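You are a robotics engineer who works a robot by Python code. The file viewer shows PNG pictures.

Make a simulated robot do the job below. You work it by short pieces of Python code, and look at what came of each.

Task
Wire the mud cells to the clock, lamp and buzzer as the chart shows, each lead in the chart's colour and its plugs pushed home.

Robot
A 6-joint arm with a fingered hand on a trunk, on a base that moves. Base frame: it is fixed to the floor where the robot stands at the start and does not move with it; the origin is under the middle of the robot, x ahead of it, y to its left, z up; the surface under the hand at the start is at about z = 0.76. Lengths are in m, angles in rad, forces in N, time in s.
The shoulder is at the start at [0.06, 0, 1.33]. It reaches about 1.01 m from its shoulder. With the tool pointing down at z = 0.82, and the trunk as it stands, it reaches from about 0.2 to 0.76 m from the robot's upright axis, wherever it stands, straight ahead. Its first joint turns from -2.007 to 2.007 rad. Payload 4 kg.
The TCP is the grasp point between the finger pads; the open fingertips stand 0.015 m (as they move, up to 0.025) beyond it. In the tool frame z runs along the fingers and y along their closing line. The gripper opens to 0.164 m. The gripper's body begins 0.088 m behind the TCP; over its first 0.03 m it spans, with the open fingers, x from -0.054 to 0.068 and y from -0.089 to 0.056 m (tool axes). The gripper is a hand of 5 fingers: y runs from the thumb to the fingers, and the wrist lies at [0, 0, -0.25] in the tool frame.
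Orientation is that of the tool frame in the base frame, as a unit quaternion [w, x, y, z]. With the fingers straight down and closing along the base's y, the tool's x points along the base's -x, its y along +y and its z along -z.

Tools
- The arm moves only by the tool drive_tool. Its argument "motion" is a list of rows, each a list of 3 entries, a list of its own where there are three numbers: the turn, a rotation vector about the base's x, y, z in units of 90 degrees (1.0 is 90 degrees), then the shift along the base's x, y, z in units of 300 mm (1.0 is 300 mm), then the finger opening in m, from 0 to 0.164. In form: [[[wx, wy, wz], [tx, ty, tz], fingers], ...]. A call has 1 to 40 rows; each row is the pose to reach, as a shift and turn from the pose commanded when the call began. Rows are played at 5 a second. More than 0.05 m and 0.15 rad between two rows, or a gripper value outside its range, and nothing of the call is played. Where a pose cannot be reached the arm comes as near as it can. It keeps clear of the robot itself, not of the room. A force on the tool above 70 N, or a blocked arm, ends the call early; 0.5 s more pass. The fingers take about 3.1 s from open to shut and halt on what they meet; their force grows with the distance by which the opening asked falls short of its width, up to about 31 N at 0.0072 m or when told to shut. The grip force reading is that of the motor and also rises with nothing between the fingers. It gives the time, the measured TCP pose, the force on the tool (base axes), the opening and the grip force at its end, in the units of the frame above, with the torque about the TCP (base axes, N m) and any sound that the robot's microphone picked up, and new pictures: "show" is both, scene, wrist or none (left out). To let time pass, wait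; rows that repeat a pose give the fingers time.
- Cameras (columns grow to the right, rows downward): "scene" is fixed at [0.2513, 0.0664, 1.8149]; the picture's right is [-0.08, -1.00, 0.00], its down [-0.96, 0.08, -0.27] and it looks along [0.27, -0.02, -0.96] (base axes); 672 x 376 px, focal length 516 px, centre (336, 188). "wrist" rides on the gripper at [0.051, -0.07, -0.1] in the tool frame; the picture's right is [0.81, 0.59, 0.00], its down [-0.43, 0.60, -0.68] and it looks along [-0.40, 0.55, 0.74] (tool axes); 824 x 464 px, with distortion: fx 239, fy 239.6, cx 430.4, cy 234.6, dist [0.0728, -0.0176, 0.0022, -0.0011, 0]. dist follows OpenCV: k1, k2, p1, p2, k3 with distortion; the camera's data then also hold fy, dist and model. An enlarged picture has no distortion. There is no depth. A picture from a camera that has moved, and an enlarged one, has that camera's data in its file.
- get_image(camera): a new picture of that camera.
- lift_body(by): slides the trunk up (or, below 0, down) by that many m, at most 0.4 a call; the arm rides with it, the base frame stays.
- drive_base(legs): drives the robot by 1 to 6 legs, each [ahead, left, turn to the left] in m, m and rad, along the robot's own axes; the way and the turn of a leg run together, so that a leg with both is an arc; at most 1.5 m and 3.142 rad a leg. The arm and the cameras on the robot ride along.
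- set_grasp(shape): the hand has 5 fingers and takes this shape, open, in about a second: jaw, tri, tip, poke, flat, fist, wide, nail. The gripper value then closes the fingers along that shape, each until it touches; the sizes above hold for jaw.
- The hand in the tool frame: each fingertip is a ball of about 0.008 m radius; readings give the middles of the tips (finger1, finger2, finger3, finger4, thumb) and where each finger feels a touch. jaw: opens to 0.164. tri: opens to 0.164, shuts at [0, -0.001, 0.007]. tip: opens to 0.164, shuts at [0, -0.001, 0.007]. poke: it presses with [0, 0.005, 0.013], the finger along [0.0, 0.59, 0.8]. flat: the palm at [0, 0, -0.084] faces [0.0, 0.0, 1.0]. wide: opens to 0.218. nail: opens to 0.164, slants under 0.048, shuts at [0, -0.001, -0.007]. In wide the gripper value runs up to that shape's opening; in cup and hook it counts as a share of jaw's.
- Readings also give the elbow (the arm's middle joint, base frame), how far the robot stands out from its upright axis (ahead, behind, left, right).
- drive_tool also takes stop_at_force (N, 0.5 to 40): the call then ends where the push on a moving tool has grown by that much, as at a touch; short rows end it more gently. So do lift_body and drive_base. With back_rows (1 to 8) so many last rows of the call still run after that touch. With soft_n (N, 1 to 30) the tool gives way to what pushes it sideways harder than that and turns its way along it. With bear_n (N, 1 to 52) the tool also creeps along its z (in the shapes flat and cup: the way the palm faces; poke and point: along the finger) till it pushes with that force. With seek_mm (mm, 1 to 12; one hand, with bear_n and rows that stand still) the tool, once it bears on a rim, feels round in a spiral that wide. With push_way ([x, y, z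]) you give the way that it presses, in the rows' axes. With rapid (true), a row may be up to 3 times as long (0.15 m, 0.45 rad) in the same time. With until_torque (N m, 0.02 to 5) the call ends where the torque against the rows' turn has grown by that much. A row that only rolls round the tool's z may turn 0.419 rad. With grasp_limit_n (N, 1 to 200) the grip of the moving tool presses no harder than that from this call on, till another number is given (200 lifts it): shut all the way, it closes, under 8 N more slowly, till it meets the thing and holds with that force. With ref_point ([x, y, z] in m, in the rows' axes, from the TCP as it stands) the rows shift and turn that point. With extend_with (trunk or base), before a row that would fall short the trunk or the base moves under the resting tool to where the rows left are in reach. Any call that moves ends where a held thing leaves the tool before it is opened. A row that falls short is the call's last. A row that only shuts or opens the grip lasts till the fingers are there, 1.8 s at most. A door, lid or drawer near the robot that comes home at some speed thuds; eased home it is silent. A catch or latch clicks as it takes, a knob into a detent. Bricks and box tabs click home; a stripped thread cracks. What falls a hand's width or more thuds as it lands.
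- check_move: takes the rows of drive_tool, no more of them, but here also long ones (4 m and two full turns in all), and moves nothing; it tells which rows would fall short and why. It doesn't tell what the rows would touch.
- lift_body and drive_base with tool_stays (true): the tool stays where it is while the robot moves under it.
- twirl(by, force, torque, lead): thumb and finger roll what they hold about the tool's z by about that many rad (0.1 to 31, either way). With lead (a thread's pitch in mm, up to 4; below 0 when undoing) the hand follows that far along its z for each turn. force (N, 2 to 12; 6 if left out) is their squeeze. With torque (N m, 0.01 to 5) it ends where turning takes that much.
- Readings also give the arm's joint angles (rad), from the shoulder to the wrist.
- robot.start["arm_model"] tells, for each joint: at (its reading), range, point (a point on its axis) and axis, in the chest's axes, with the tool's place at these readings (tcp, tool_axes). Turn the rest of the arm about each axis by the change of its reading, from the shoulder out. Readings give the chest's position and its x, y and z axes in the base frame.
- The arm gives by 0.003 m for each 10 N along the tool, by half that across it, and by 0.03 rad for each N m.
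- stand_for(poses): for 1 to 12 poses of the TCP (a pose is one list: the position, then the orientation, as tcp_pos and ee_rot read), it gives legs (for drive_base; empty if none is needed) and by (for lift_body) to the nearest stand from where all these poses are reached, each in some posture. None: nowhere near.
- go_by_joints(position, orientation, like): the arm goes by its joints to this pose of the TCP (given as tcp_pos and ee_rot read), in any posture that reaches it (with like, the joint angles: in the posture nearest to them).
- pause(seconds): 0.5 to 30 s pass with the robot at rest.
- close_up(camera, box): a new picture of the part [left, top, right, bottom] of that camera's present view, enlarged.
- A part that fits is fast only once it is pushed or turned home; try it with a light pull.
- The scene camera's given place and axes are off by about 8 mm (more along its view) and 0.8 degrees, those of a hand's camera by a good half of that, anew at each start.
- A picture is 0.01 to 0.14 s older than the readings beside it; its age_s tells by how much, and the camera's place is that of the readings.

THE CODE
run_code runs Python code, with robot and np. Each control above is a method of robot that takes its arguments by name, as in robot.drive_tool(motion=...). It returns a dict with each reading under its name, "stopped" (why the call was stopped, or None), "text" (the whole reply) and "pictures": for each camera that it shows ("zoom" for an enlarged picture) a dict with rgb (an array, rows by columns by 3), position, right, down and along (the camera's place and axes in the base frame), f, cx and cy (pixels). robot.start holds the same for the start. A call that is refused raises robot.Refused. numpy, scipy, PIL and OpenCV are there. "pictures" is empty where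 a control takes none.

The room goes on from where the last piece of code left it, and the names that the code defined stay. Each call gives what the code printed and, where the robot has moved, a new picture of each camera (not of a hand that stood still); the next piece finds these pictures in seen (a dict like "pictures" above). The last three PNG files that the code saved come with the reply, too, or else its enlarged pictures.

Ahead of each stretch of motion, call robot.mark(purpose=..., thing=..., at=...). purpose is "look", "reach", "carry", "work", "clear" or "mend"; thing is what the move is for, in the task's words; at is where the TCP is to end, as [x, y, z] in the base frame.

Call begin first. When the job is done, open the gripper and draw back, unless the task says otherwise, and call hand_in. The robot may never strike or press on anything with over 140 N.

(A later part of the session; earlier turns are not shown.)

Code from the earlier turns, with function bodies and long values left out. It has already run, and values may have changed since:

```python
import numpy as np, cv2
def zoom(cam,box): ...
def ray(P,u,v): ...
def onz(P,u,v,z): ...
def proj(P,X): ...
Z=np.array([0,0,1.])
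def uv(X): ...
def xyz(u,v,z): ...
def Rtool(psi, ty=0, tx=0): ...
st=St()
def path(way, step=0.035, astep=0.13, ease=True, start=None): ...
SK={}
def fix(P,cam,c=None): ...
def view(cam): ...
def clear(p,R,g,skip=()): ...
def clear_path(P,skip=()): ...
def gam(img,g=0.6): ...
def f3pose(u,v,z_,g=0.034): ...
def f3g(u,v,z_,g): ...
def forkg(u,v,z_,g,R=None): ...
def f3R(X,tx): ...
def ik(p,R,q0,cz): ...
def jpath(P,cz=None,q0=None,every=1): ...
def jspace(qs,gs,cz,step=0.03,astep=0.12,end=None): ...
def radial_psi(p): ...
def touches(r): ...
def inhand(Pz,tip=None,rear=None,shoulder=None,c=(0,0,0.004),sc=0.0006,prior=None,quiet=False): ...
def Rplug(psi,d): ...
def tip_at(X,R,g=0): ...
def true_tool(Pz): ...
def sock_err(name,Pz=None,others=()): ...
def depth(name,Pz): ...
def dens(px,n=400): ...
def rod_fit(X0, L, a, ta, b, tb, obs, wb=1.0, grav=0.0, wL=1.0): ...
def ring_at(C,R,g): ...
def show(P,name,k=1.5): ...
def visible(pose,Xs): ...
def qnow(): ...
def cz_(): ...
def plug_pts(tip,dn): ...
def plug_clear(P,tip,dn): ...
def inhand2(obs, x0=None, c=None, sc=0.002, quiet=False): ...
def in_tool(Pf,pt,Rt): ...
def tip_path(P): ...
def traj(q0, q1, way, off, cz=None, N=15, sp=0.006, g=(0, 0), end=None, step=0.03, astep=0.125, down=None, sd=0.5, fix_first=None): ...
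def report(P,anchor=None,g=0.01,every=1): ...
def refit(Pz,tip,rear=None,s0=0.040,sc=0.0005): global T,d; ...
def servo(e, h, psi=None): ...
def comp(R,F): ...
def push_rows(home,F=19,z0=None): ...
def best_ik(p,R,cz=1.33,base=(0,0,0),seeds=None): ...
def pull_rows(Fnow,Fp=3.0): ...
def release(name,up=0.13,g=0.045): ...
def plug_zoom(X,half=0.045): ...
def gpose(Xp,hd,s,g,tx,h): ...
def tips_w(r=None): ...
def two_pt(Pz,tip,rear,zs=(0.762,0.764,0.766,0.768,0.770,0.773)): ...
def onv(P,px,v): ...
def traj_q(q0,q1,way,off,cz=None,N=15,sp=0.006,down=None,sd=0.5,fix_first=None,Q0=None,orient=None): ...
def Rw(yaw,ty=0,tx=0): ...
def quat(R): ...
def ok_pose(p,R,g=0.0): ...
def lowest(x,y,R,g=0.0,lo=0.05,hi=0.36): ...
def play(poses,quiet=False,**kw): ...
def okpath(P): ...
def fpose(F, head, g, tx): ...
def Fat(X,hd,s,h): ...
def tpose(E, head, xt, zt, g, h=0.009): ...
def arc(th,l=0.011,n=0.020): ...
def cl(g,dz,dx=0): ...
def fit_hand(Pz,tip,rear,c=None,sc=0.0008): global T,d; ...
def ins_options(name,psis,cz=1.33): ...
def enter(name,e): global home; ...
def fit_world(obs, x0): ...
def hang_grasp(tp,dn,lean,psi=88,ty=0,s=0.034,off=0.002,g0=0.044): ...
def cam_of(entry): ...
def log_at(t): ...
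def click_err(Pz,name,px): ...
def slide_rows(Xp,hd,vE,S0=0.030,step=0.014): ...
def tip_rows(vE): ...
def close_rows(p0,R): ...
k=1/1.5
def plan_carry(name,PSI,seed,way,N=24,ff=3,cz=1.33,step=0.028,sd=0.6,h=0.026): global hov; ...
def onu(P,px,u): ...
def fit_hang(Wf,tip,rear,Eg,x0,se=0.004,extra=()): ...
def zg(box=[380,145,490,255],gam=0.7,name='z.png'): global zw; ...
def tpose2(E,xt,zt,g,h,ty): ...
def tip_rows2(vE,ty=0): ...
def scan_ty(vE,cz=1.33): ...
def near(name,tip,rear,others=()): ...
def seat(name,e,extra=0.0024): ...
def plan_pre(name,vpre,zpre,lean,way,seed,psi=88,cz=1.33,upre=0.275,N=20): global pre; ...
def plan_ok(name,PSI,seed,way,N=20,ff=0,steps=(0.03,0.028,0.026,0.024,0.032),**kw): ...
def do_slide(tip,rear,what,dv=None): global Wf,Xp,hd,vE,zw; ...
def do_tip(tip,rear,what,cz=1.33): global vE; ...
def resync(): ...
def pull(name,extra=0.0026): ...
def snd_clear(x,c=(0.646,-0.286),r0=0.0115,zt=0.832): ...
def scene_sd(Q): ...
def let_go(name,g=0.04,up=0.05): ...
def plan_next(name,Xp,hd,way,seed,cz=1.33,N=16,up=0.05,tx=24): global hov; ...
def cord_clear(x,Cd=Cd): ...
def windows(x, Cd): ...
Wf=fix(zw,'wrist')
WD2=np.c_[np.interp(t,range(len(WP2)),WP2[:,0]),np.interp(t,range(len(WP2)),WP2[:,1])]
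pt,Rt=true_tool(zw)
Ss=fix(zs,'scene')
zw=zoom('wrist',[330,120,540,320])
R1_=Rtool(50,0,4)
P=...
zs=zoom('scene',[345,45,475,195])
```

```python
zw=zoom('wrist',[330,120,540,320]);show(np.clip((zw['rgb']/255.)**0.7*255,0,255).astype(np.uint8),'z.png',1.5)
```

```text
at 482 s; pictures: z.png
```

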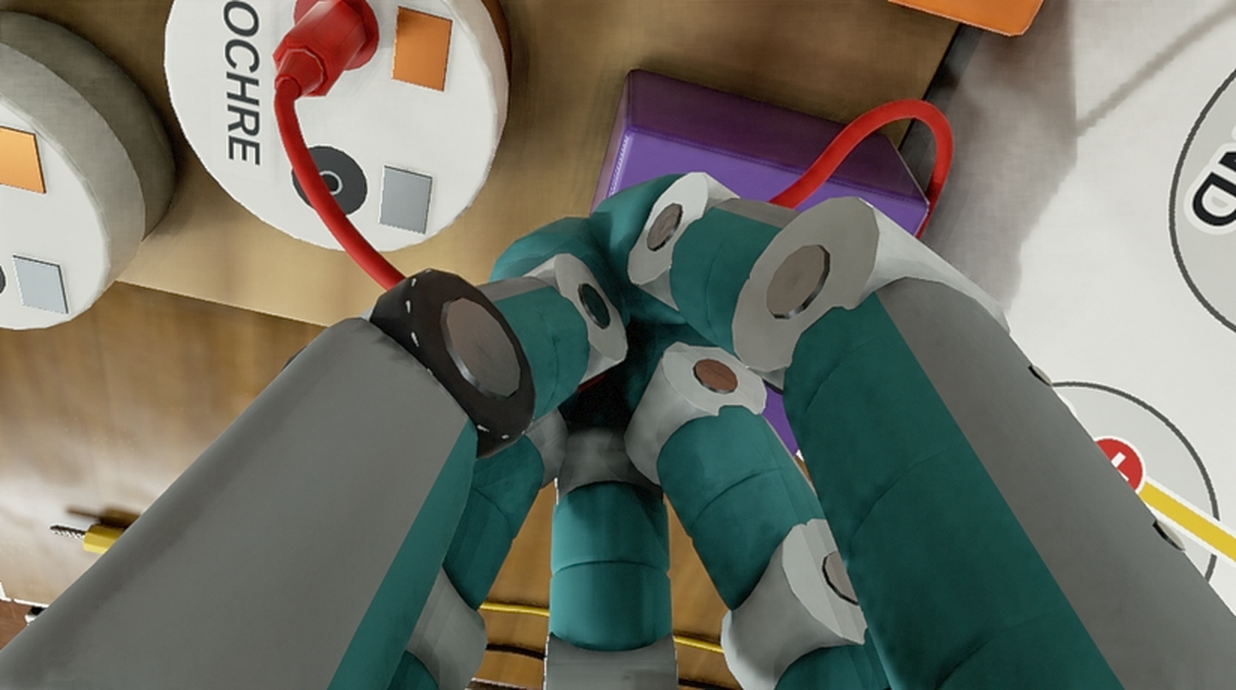

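```python
r=play([(st.p,st.R,0.0052)]);view('wrist')
zw=zoom('wrist',[330,120,540,320]);show(np.clip((zw['rgb']/255.)**0.7*255,0,255).astype(np.uint8),'z.png',1.5)
```

```text
t 482.9 uvz [ 0.586  -0.2381  0.9124] err mm [1.8 0.7 0.3] deg [ 0.16 -0.06  0.06] F [-0.2, -0.5, -0.4] T [0.0, 0.03, 0.04] gap 0.0084 grip 0.2 stopped None
  q [0.188, 1.045, 0.0, 1.489, 0.038, 0.674, 0.25] chest [0.0031, 0.0021, 1.3296]
   mean force: [-0.37, -0.27, -0.47]
   fingertips: [[0.0113, -0.0022, 0.0075], [0.0079, 0.0121, 0.0028], [-0.008, 0.0096, 0.0069], [-0.0119, -0.0041, 0.0075], [-0.0003, -0.0108, 0.0066]]
   joints allow a turn about the tool's z of: [2.618, -3.142]
at 483 s; pictures: scene, wrist, z.png
```

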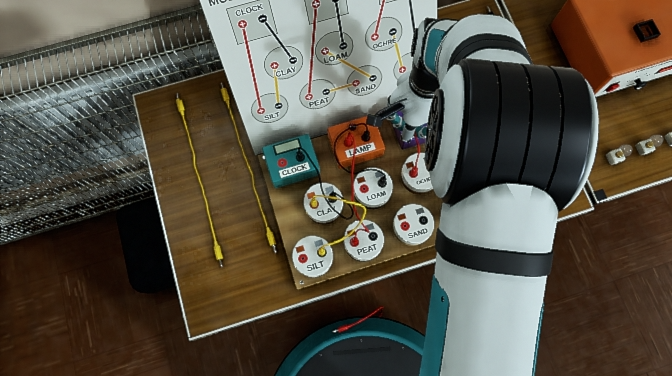

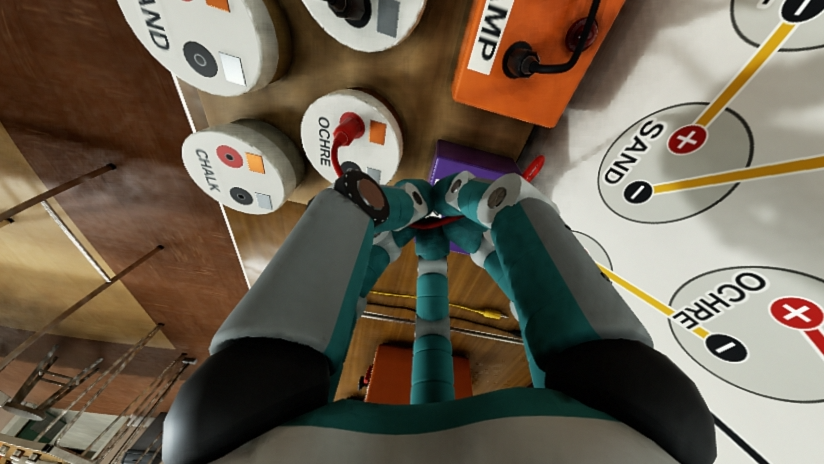

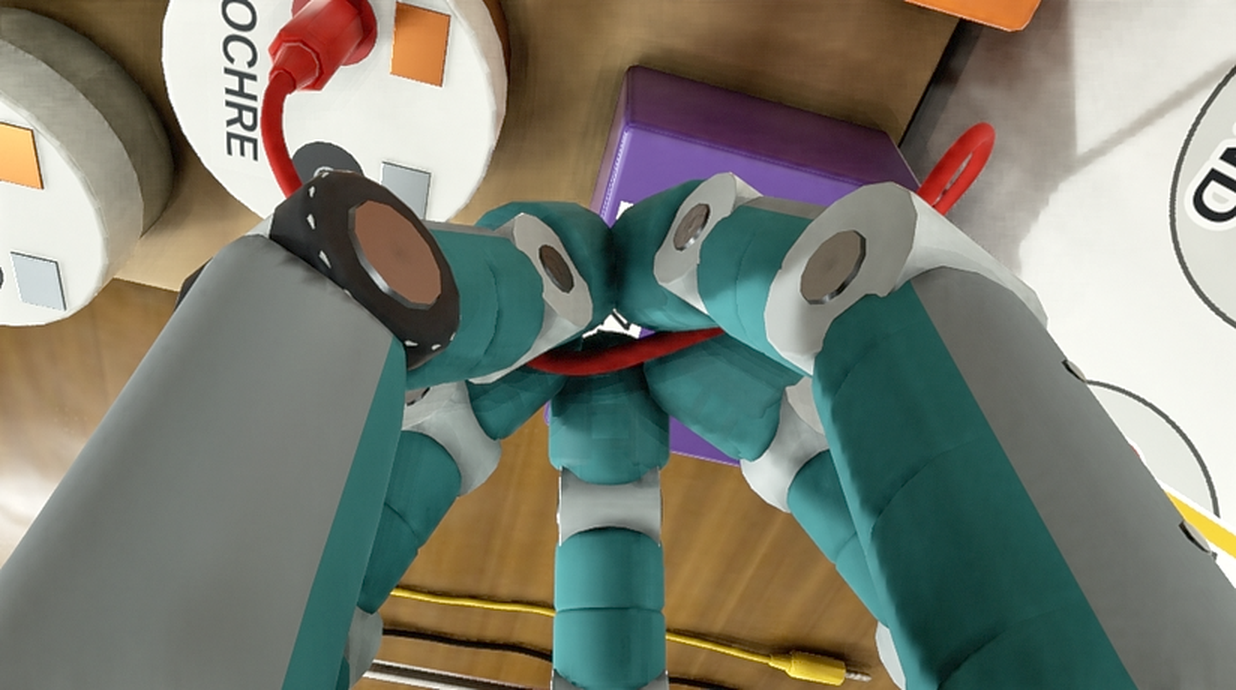

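```python
GC=0.0052
P=path([ring_at(xyz(0.603,-0.243,0.97),R1_,GC),ring_at(xyz(0.598,-0.243,1.03),R1_,GC)],step=0.02);assert okpath(P)
r=play(P,stop_at_force=3)
zs=zoom('scene',[345,25,475,195]);show(zs,'zs.png',1.5)
```

```text
t 484.5 uvz [ 0.5924 -0.2391  0.9267] err mm [ 1.   1.2 -0.4] deg [ 0.18 -0.06  0.05] F [-0.7, -0.3, -0.9] T [0.03, 0.01, 0.03] gap 0.0053 grip 0.1 stopped stopped in row 2: the force on the tool changed by as much as was asked; the commanded pose now lies on the row's line, as far along as the tool got
  q [0.187, 1.025, 0.0, 1.48, 0.038, 0.703, 0.255] chest [0.0032, 0.0021, 1.3297]
   fingertips: [[0.0102, -0.0033, 0.006], [0.0072, 0.0099, 0.0073], [-0.0068, 0.0095, 0.0071], [-0.0121, -0.0029, 0.0069], [0.0001, -0.0119, 0.0071]]
   joints allow a turn about the tool's z of: [2.618, -3.142]
   stopped in row 2: the force on the tool changed by as much as was asked; the commanded pose now lies on the row's line, as far along as the tool got
at 485 s; pictures: scene, wrist, zs.png
```

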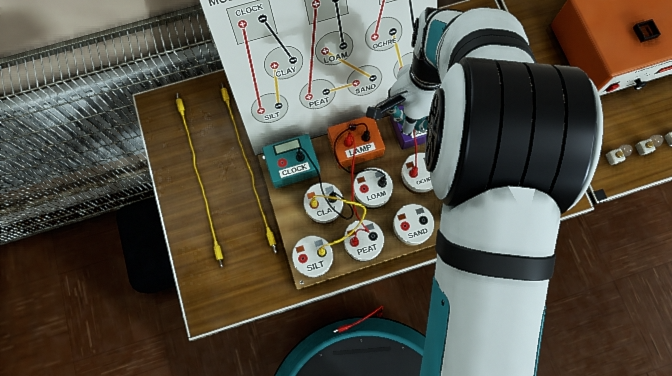

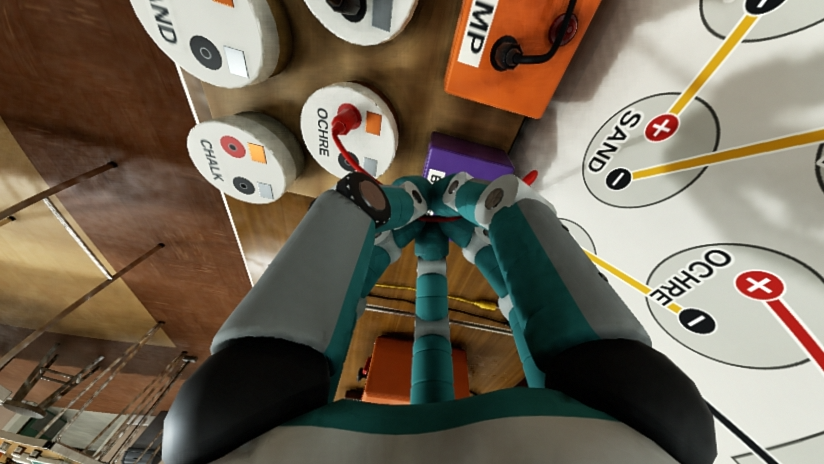

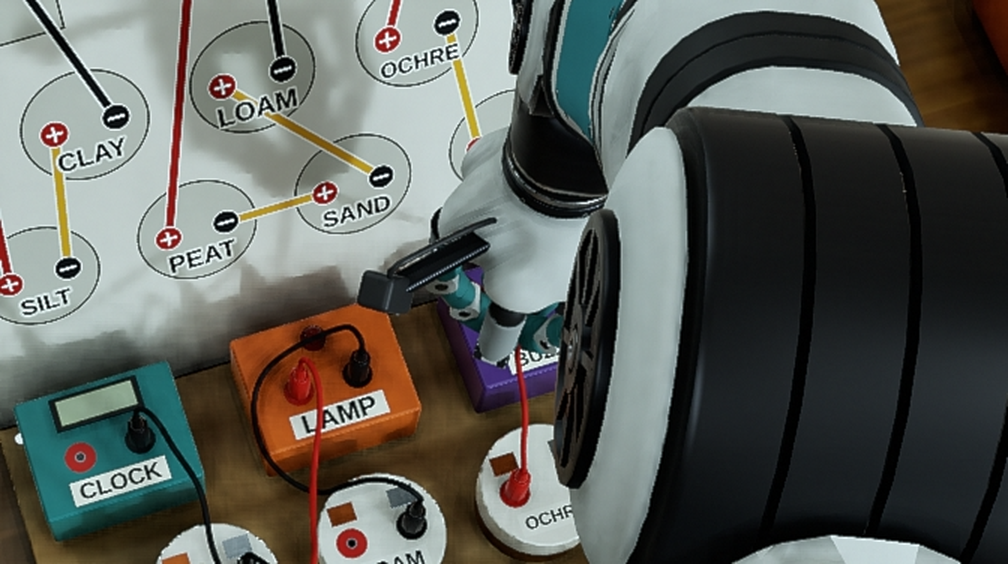

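```python
An=xyz(0.521,-0.232,0.868)
def Rhook(C,az=-133,extra=8):
    a=An-C;a/=np.linalg.norm(a);z=-Z-(-Z@a)*a;z/=np.linalg.norm(z);e=np.radians(extra)
    z2=z*np.cos(e)-a*np.sin(e);a2=a*np.cos(e)+z*np.sin(e);b=np.cross(z2,a2);A=np.radians(az)
    # tool: a2=(sin A,cos A,0), b=z x a2=(-cos A,sin A,0)
    x=np.sin(A)*a2-np.cos(A)*b;y=np.cos(A)*a2+np.sin(A)*b;return np.array([x,y,z2]).T
C0=st.p+st.R@np.array([0,0,0.006]);print(uv(C0),np.linalg.norm(C0-An))
Cs_=[xyz(0.592,-0.240,0.918),xyz(0.63,-0.245,0.945),xyz(0.665,-0.25,0.975),xyz(0.685,-0.253,1.005)]
W=[ring_at(C,Rhook(C),GC) for C in Cs_]
for C,x in zip(Cs_,W): print(round(np.linalg.norm(C-An),3),np.degrees(np.arccos(-x[1][2,2])).round(),round(np.linalg.det(x[1]),2),clear(*x))
P1=path(W[:1],step=0.02,astep=0.11);P2=path(W[1:],step=0.02,start=W[0]);jpath(P1+P2,every=2);print(okpath(P1+P2))
```

```text
[ 0.5908 -0.2398  0.9212] 0.0880892376387669
0.087 43.0 1.0 (0.0494, 'plugOCHRE+', 'f4.1')
0.134 43.0 1.0 (0.0876, 'plugOCHRE+', 'f4.2')
0.18 44.0 1.0 (0.0999, 'chart', 'f2.0')
0.215 48.0 1.0 (0.0991, 'chart', 'f1.0')
0 [0.19 1.01 1.52 0.06 0.63 0.24] dq 0.07 e 0.0000 margin 0.78 elbow [ 0.35 -0.14  1.48] wrist [ 0.59 -0.25  1.18]
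2 [0.22 0.94 1.7  0.33 0.35 0.02] dq 0.17 e 0.0002 margin 0.86 elbow [ 0.34 -0.15  1.51] wrist [ 0.54 -0.25  1.17]
4 [ 0.25  0.91  1.85  1.46  0.18 -1.08] dq 0.77 e 0.0000 margin 0.72 elbow [ 0.33 -0.15  1.52] wrist [ 0.49 -0.24  1.15]
6 [ 0.28  0.93  1.96  2.46  0.38 -2.04] dq 0.31 e 0.0000 margin 0.41 elbow [ 0.33 -0.16  1.51] wrist [ 0.45 -0.23  1.13]
8 [ 0.29  0.97  2.01  2.65  0.61 -2.21] dq 0.08 e 0.0000 margin 0.21 elbow [ 0.33 -0.17  1.5 ] wrist [ 0.42 -0.22  1.11]
10 [ 0.27  0.94  1.97  2.63  0.55 -2.16] dq 0.04 e 0.0000 margin 0.23 elbow [ 0.33 -0.16  1.51] wrist [ 0.44 -0.22  1.12]
12 [ 0.25  0.91  1.92  2.6   0.48 -2.09] dq 0.03 e 0.0000 margin 0.27 elbow [ 0.33 -0.15  1.52] wrist [ 0.47 -0.23  1.14]
14 [ 0.23  0.88  1.88  2.57  0.44 -2.03] dq 0.03 e 0.0000 margin 0.29 elbow [ 0.32 -0.15  1.52] wrist [ 0.49 -0.23  1.16]
16 [ 0.23  0.86  1.88  2.57  0.46 -2.03] dq 0.01 e 0.0001 margin 0.29 elbow [ 0.32 -0.14  1.53] wrist [ 0.5  -0.23  1.18]
max dq 0.77 max e 0.0002 min margin 0.21
True
at 485 s; pictures: scene, wrist
```

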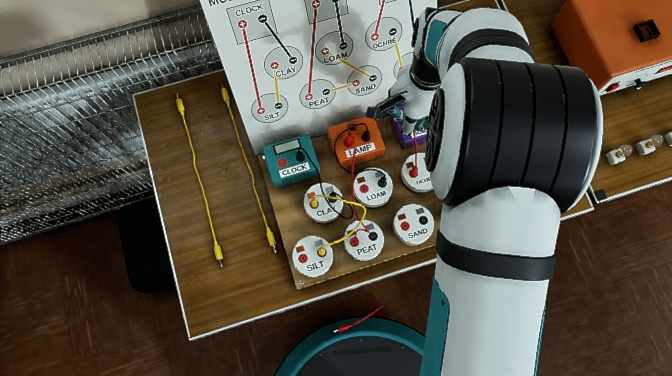

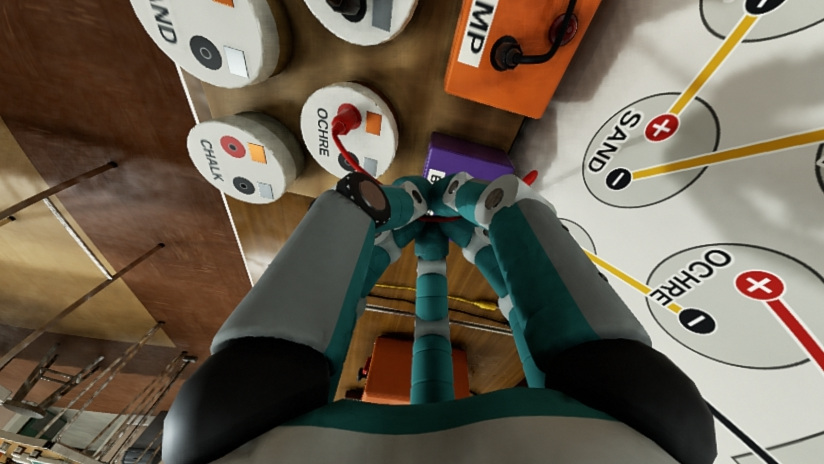

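```python
q1=ik(W[0][0],W[0][1],np.array([0.29,0.97,0,2.0,-0.49,-0.6,0.93]),1.33)[0];print(q1.round(2))
Q=traj_q(qnow(),q1,[],np.array([0,0,0.006]),N=12,sp=0.002)
for ast in (0.11,0.10,0.12,0.09):
    P1=jspace(Q,np.full(len(Q),GC),1.33,step=0.02,astep=ast,end=W[0])
    if okpath(P1+P2): break
jpath(P1+P2,every=3);print([round(float(np.linalg.norm(x[0]+x[1]@np.array([0,0,0.006])-An)),3) for x in P1]);clear_path(P1)
robot.mark(purpose='mend',thing='red lead, draw the finger ring along its cord',at=[float(a) for a in W[-1][0]])
r=play(P1)
zw=zoom('wrist',[300,60,570,300]);show(np.clip((zw['rgb']/255.)**0.7*255,0,255).astype(np.uint8),'z.png',1.3)
```

```text
[ 0.29  0.97  0.    2.01 -0.49 -0.61  0.93]
0 [0.18 1.01 1.52 0.01 0.63 0.3 ] dq 0.07 e 0.0000 margin 0.78 elbow [ 0.35 -0.14  1.49] wrist [ 0.6  -0.24  1.18]
3 [ 0.16  0.91  1.79 -0.19  0.16  0.55] dq 0.16 e 0.0000 margin 0.77 elbow [ 0.34 -0.13  1.52] wrist [ 0.53 -0.21  1.17]
6 [ 0.22  0.91  1.96 -0.37 -0.28  0.77] dq 0.14 e 0.0002 margin 0.60 elbow [ 0.33 -0.14  1.52] wrist [ 0.46 -0.21  1.14]
9 [ 0.29  0.97  2.01 -0.49 -0.61  0.93] dq 0.06 e 0.0000 margin 0.55 elbow [ 0.33 -0.17  1.5 ] wrist [ 0.42 -0.22  1.11]
12 [ 0.26  0.93  1.95 -0.53 -0.51  1.02] dq 0.04 e 0.0000 margin 0.62 elbow [ 0.33 -0.16  1.51] wrist [ 0.46 -0.22  1.13]
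15 [ 0.23  0.88  1.88 -0.57 -0.44  1.11] dq 0.03 e 0.0000 margin 0.69 elbow [ 0.32 -0.15  1.52] wrist [ 0.49 -0.23  1.16]
17 [ 0.23  0.86  1.88 -0.57 -0.46  1.12] dq 0.01 e 0.0001 margin 0.69 elbow [ 0.32 -0.14  1.53] wrist [ 0.5  -0.23  1.18]
max dq 0.16 max e 0.0002 min margin 0.55
[0.088, 0.088, 0.088, 0.088, 0.088, 0.088, 0.088, 0.087, 0.087, 0.087]
min clearance (0.0494, 'plugOCHRE+', 'f4.1', 9) of 10 rows
t 487.2 uvz [ 0.5887 -0.2382  0.9226] err mm [0.4 1.5 0.2] deg [-0.32  0.04  0.29] F [-0.7, -0.5, -0.1] T [-0.06, 0.03, 0.01] gap 0.0056 grip 0.0 stopped None
  q [0.295, 0.962, 0.0, 2.019, -0.501, -0.606, 0.93] chest [0.002, -0.0001, 1.3291]
   fingertips: [[0.0102, -0.0033, 0.006], [0.0061, 0.0084, 0.0064], [-0.0068, 0.0095, 0.0071], [-0.0101, -0.0026, 0.0066], [0.0002, -0.0097, 0.0063]]
   joints allow a turn about the tool's z of: [2.094, -3.84]
at 487 s; pictures: scene, wrist, z.png
```

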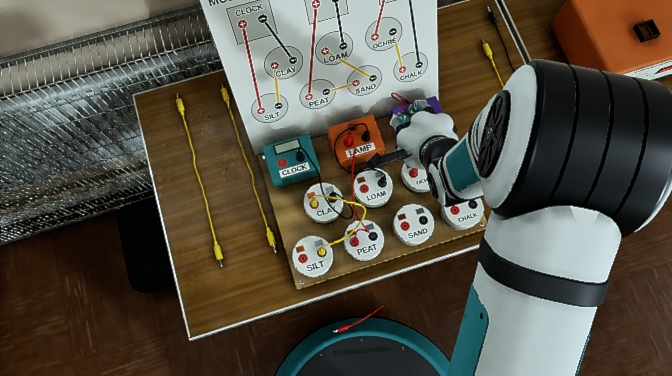

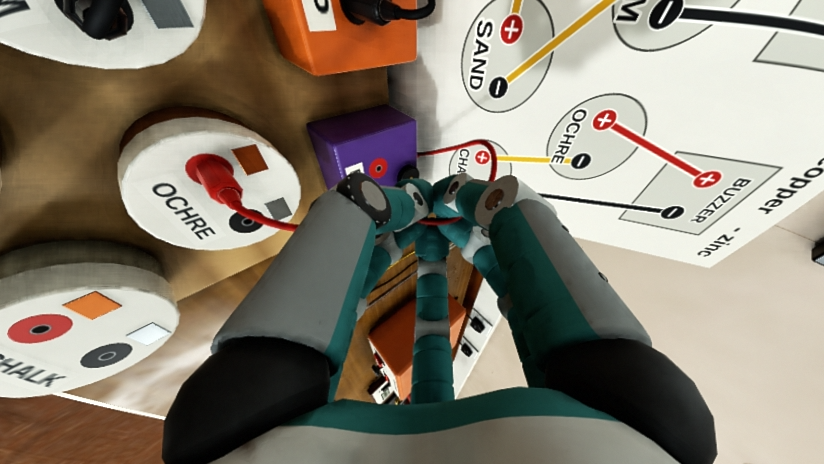

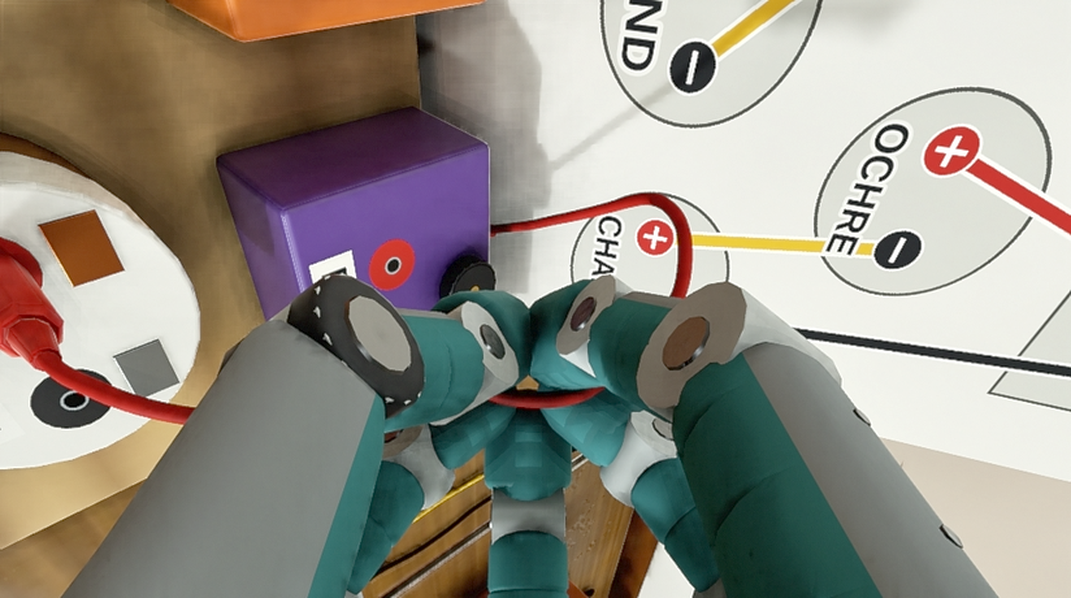

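```python
P2=path(W[1:],step=0.02);assert okpath(P2)
r=play(P2,stop_at_force=3.5)
zw=zoom('wrist',[300,40,570,280]);show(np.clip((zw['rgb']/255.)**0.7*255,0,255).astype(np.uint8),'z.png',1.3)
```

```text
t 488.6 uvz [ 0.5979 -0.2403  0.9269] err mm [ 0.9  0.6 -1.4] deg [-0.24  0.16  0.3 ] F [-1.5, -1.0, -1.4] T [-0.01, 0.0, 0.04] gap 0.0048 grip 0.1 stopped stopped in row 2: the force on the tool changed by as much as was asked; the commanded pose now lies on the row's line, as far along as the tool got
  q [0.288, 0.953, 0.0, 2.005, -0.508, -0.583, 0.946] chest [0.002, -0.0001, 1.3291]
   fingertips: [[0.0097, -0.0036, 0.007], [0.0061, 0.0084, 0.0064], [-0.0069, 0.01, 0.0074], [-0.01, -0.0049, 0.0065], [0.0, -0.0116, 0.0081]]
   joints allow a turn about the tool's z of: [1.92, -3.84]
   stopped in row 2: the force on the tool changed by as much as was asked; the commanded pose now lies on the row's line, as far along as the tool got
at 489 s; pictures: scene, wrist, z.png
```

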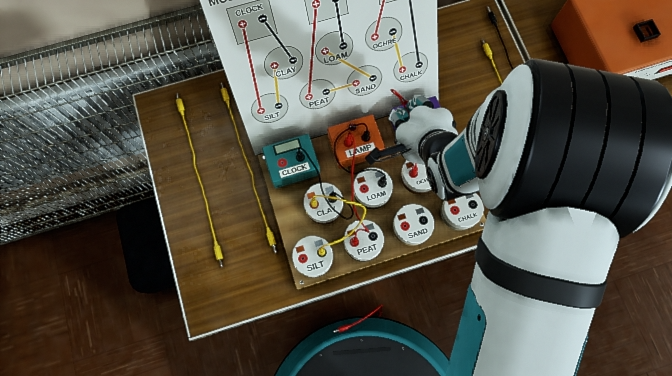

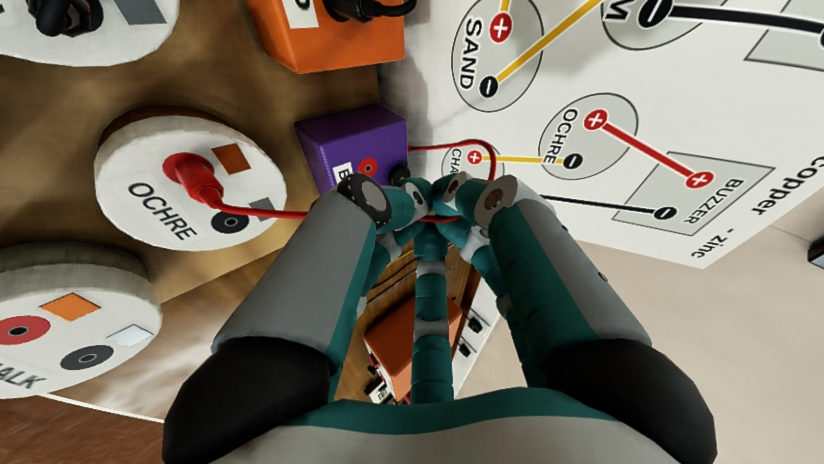

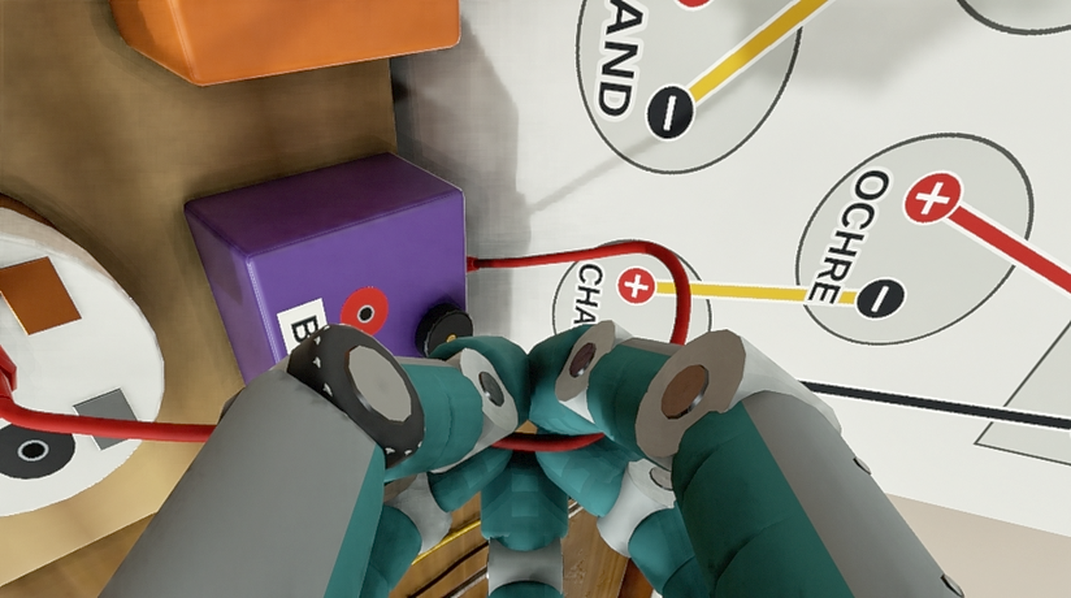

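```python
G2=0.0115
r=play([(st.p-0.004*(W[1][0]-W[0][0])/np.linalg.norm(W[1][0]-W[0][0]),st.R,G2)],quiet=True)
P2=path([(x[0],x[1],G2) for x in W[1:3]],step=0.02);assert okpath(P2)
r=play(P2,stop_at_force=3.5)
zw=zoom('wrist',[300,40,570,280]);show(np.clip((zw['rgb']/255.)**0.7*255,0,255).astype(np.uint8),'z.png',1.3)
```

```text
t 490.1 uvz [ 0.5945 -0.2393  0.9269] err mm [-0.3  1.   0.3] deg [-0.14  0.12  0.46] F [0.7, -0.7, -0.6] T [0.0, 0.0, 0.02] gap 0.0128 grip 7.6 stopped stopped in row 1: the held thing left the tool; the commanded pose is now the measured one
  q [0.29, 0.958, 0.0, 2.009, -0.503, -0.592, 0.939] chest [0.0021, -0.0001, 1.3291]
   fingertips: [[0.0112, -0.0041, 0.0052], [0.0066, 0.0078, 0.006], [-0.0063, 0.0083, 0.0045], [-0.0091, -0.0046, 0.0041], [0.0001, -0.0106, 0.0053]]
   joints allow a turn about the tool's z of: [2.094, -3.84]
   stopped in row 1: the held thing left the tool; the commanded pose is now the measured one
   (resynced)
at 490 s; pictures: scene, wrist, z.png
```

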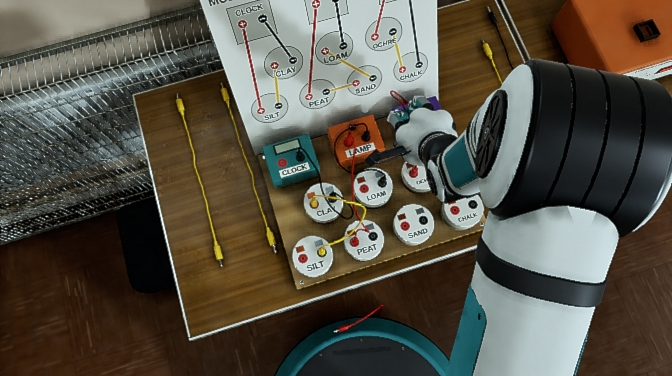

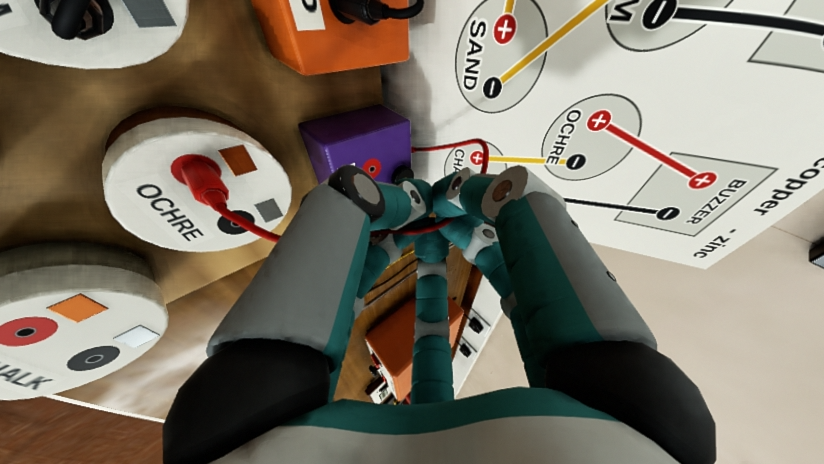

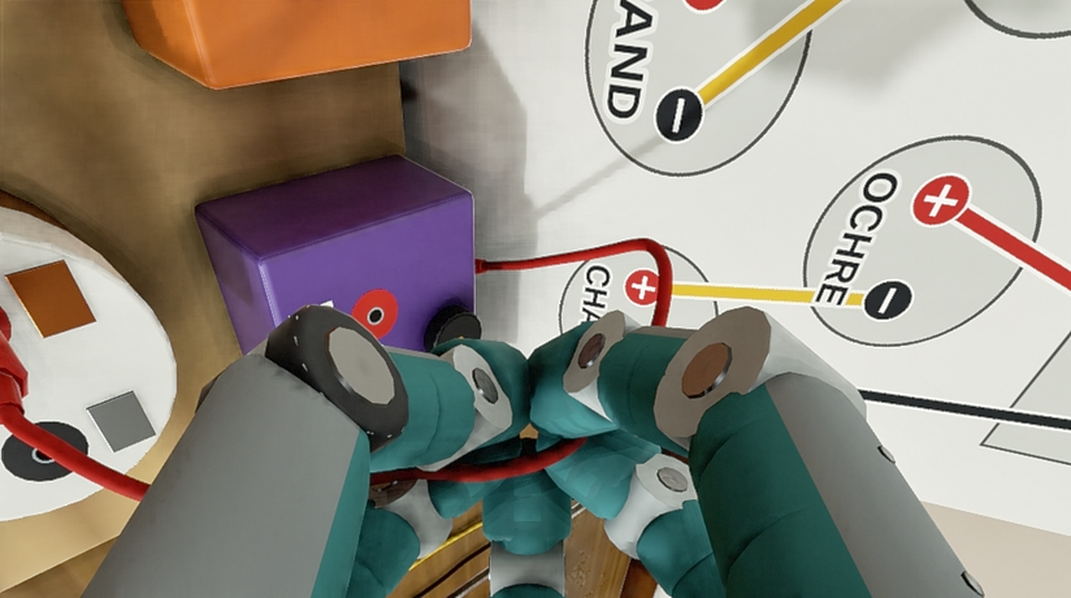

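```python
r=play([(st.p,st.R,0.036)]);view('wrist')
zw=zoom('wrist',[300,40,570,280]);show(np.clip((zw['rgb']/255.)**0.7*255,0,255).astype(np.uint8),'z.png',1.5)
zs=zoom('scene',[365,55,455,175]);show(zs,'zs.png',1.5)
```

```text
t 491.3 uvz [ 0.5946 -0.2393  0.927 ] err mm [0.1 0.  0.1] deg [0. 0. 0.] F [0.0, -0.2, -0.8] T [-0.01, 0.02, -0.01] gap 0.0357 grip 0.1 stopped None
  q [0.29, 0.958, 0.0, 2.009, -0.503, -0.592, 0.939] chest [0.0021, 0.0, 1.3291]
   mean force: [0.12, -0.12, -0.11]
   fingertips: [[0.0251, -0.0077, 0.0065], [0.0154, 0.0214, 0.0068], [-0.015, 0.0213, 0.0075], [-0.025, -0.0076, 0.0071], [0.0001, -0.0256, 0.0063]]
   joints allow a turn about the tool's z of: [2.094, -3.84]
at 491 s; pictures: scene, wrist, z.png, zs.png
```

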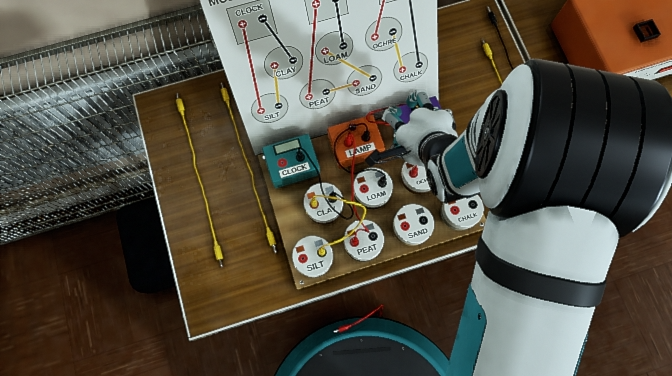

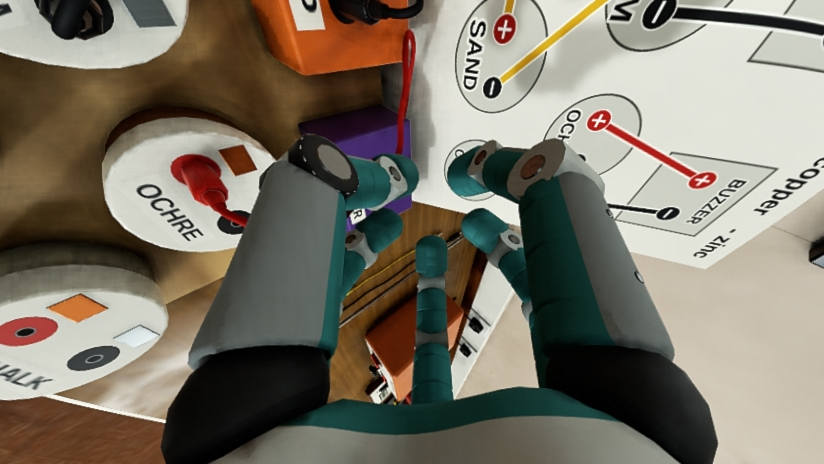

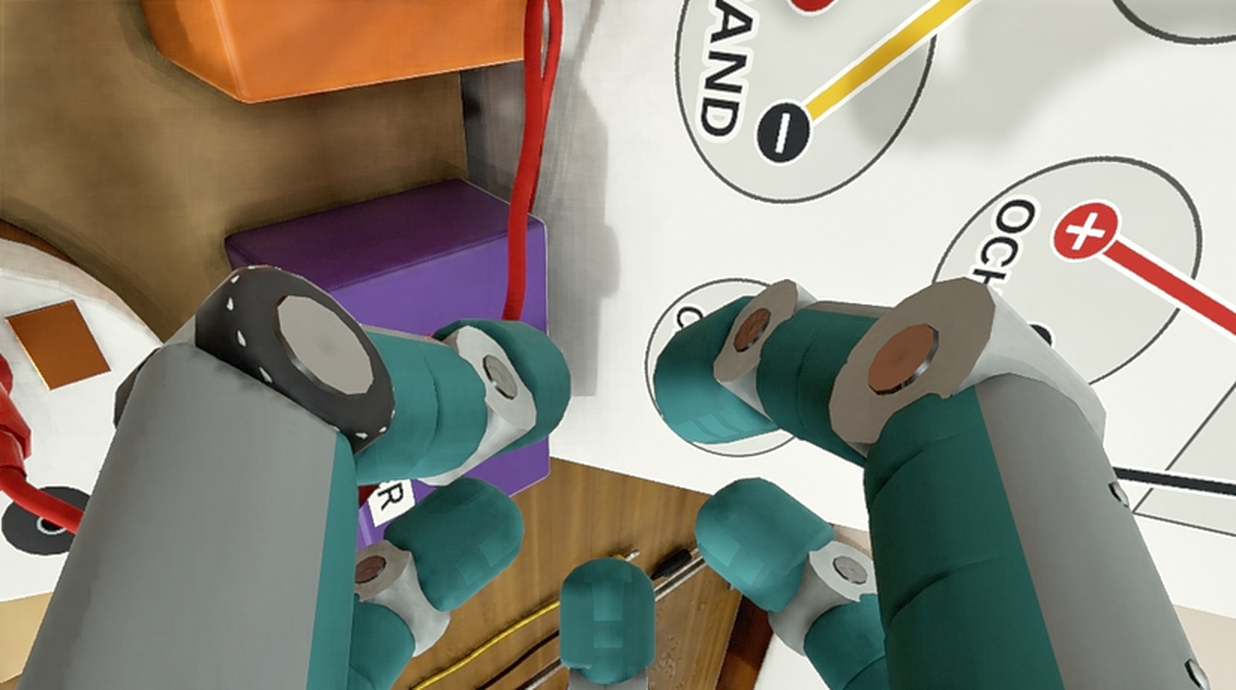

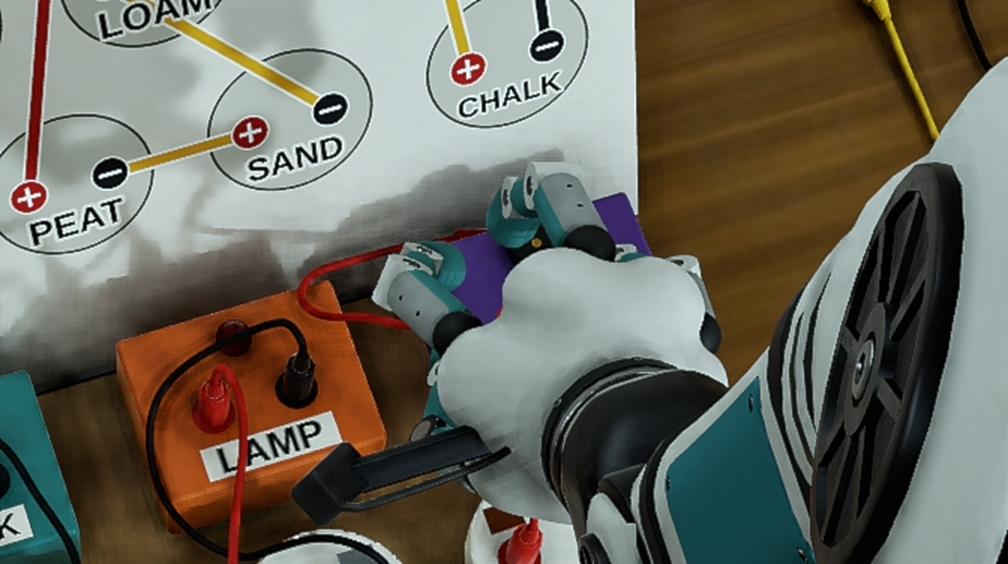

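```python
zw=zoom('wrist',[340,10,480,170]);show(zw,'z.png',1.5)
zs=zoom('scene',[365,85,425,135]);show(zs,'zs.png',1.5)
```

```text
at 491 s; pictures: z.png, zs.png
```

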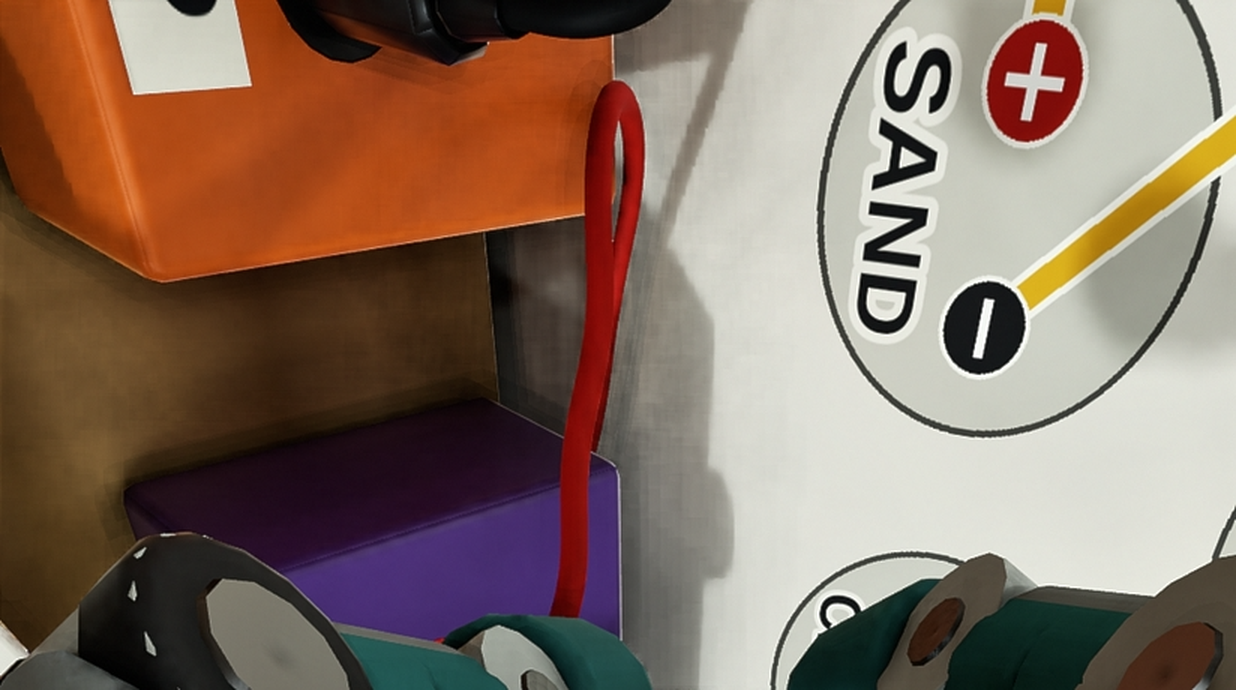

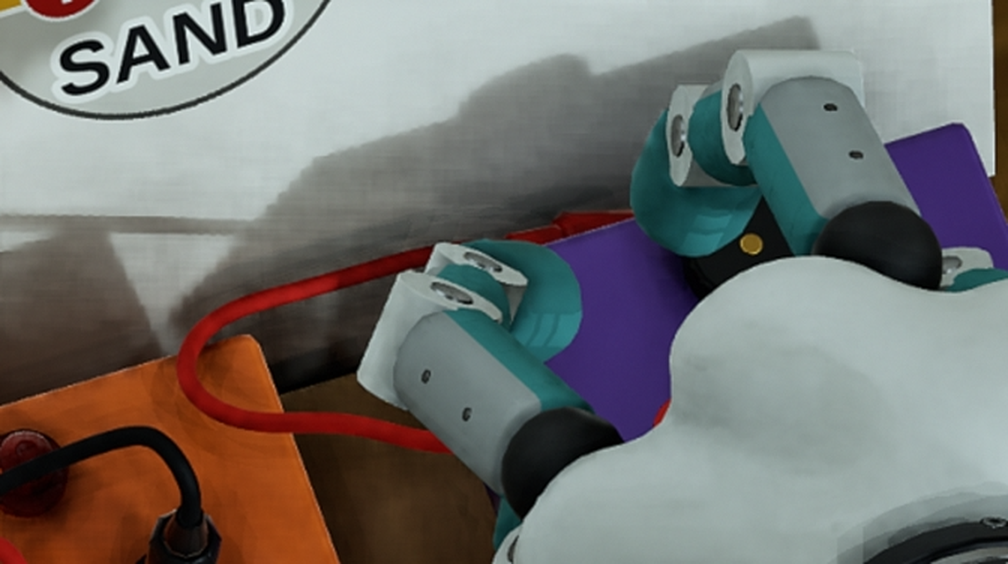

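```python
Wf=fix(zw,'wrist');Ss=fix(zs,'scene')
def densify(Pp,n=400): Pp=np.array(Pp,float);t=np.linspace(0,len(Pp)-1,n);return np.array([np.interp(t,range(len(Pp)),Pp[:,i]) for i in range(Pp.shape[1])]).T
nearS=densify([(565,610),(575,480),(592,360),(602,260),(598,160),(605,105),(619,90)])*k;farS=densify([(619,90),(633,120),(634,180),(622,250),(610,350),(598,440),(590,540),(585,640)])*k
def tri(px,WD,z0=0.78,z1=0.93):
    zs_=np.arange(z0,z1,0.0005);X=[onz(Ss,px[0]*k,px[1]*k,z_) for z_ in zs_];dd=[np.linalg.norm(WD-proj(Wf,x),axis=1).min() for x in X];i=int(np.argmin(dd));print(px,uv(X[i]).round(4),round(dd[i],1));return X[i]
LOOP=[tri(p,nearS) for p in [(440,441),(380,429),(310,422),(245,419),(203,400),(188,370)]]+[tri(p,farS) for p in [(200,335),(240,306),(300,290),(370,270),(435,252),(510,238),(560,224)]]
G=np.array([[u_,-0.22,z_] for z_ in (0.80,0.85,0.9) for u_ in np.arange(0.66,0.8,0.001)]);s_=scene_sd(G)['chart']
for z_ in (0.80,0.85,0.9): m=G[:,2]==z_;print(z_,G[m][np.abs(s_[m]).argmin(),0])
```

```text
(440, 441) [ 0.6136 -0.2078  0.8755] 0.4
(380, 429) [ 0.6213 -0.2001  0.869 ] 0.6
(310, 422) [ 0.6287 -0.1903  0.8625] 0.4
(245, 419) [ 0.6365 -0.1816  0.8525] 0.3
(203, 400) [ 0.6468 -0.1779  0.841 ] 0.2
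(188, 370) [ 0.6593 -0.1802  0.8255] 0.1
(200, 335) [ 0.6654 -0.1846  0.825 ] 0.3
(240, 306) [ 0.6725 -0.1954  0.8155] 0.3
(300, 290) [ 0.6746 -0.2083  0.8095] 0.5
(370, 270) [ 0.6772 -0.2236  0.803 ] 0.5
(435, 252) [ 0.6794 -0.2379  0.797 ] 0.1
(510, 238) [ 0.6786 -0.2529  0.795 ] 0.4
(560, 224) [ 0.6797 -0.2637  0.792 ] 0.1
0.8 0.6880000000000001
0.85 0.7190000000000001
0.9 0.7560000000000001
at 491 s; pictures: none, as the robot has not moved
```

```python
Rg=Rtool(42,0,-13);Cg=SK['OCHRE+']+0.0185*Z
print(clear(*ring_at(Cg,Rg,0.036),skip=('plugOCHRE+',)),clear(*ring_at(Cg,Rg,0.012),skip=('plugOCHRE+',)))
tgt=ring_at(Cg+0.085*Z-0.006*Rg[:,1],Rg,0.04)
q1=ik(tgt[0],tgt[1],np.array([0.2,0.9,0,1.9,-0.3,0.3,0.7]),1.33)[0];print(q1.round(2))
Q=traj_q(qnow(),q1,[xyz(0.565,-0.235,0.945)],np.zeros(3),N=12)
for ast in (0.12,0.11,0.10,0.13):
    P=jspace(Q,np.full(len(Q),0.04),1.33,step=0.025,astep=ast,end=tgt)
    if okpath(P): break
clear_path(P);jpath(P,every=2)
robot.mark(purpose='mend',thing='red lead, grip its plug in OCHRE+',at=[float(a) for a in ring_at(Cg,Rg,0)[0]])
r=play(P)
zw=zoom('wrist',[310,70,550,290]);show(zw,'z.png',1.5)
zs=zoom('scene',[365,85,455,195]);show(zs,'zs.png',1.5)
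```

```text
(0.0027, 'OCHRE', 'f5.0') (0.0054, 'OCHRE', 'f5.0')
[ 0.16  0.82  0.    2.   -0.68  0.16  1.11]
min clearance (0.0486, 'plugOCHRE+', 'f5.0', 6) of 7 rows
0 [ 0.28  0.92  2.02 -0.52 -0.52  0.96] dq 0.07 e 0.0000 margin 0.54 elbow [ 0.32 -0.16  1.51] wrist [ 0.43 -0.22  1.12]
2 [ 0.25  0.82  2.05 -0.58 -0.25  1.02] dq 0.13 e 0.0000 margin 0.52 elbow [ 0.31 -0.14  1.54] wrist [ 0.44 -0.21  1.16]
4 [ 0.2   0.79  2.03 -0.63 -0.01  1.07] dq 0.12 e 0.0002 margin 0.53 elbow [ 0.31 -0.13  1.55] wrist [ 0.46 -0.2   1.18]
6 [ 0.16  0.81  2.   -0.67  0.16  1.11] dq 0.05 e 0.0000 margin 0.57 elbow [ 0.32 -0.12  1.54] wrist [ 0.48 -0.18  1.17]
max dq 0.14 max e 0.0002 min margin 0.52
t 493.2 uvz [ 0.5121 -0.2255  0.9273] err mm [-0.9 -0.3 -2.7] deg [ 0.08 -0.05  0.1 ] F [-0.2, 0.1, 0.7] T [-0.02, 0.02, 0.03] gap 0.0397 grip 0.0 stopped None
  q [0.164, 0.812, 0.0, 2.007, -0.702, 0.15, 1.134] chest [0.0021, 0.0002, 1.3291]
   fingertips: [[0.027, -0.0084, 0.0069], [0.0161, 0.0231, 0.0074], [-0.0154, 0.0229, 0.0074], [-0.0277, -0.0078, 0.0074], [0.0001, -0.0281, 0.0069]]
   joints allow a turn about the tool's z of: [1.92, -4.189]
at 493 s; pictures: scene, wrist, z.png, zs.png
```

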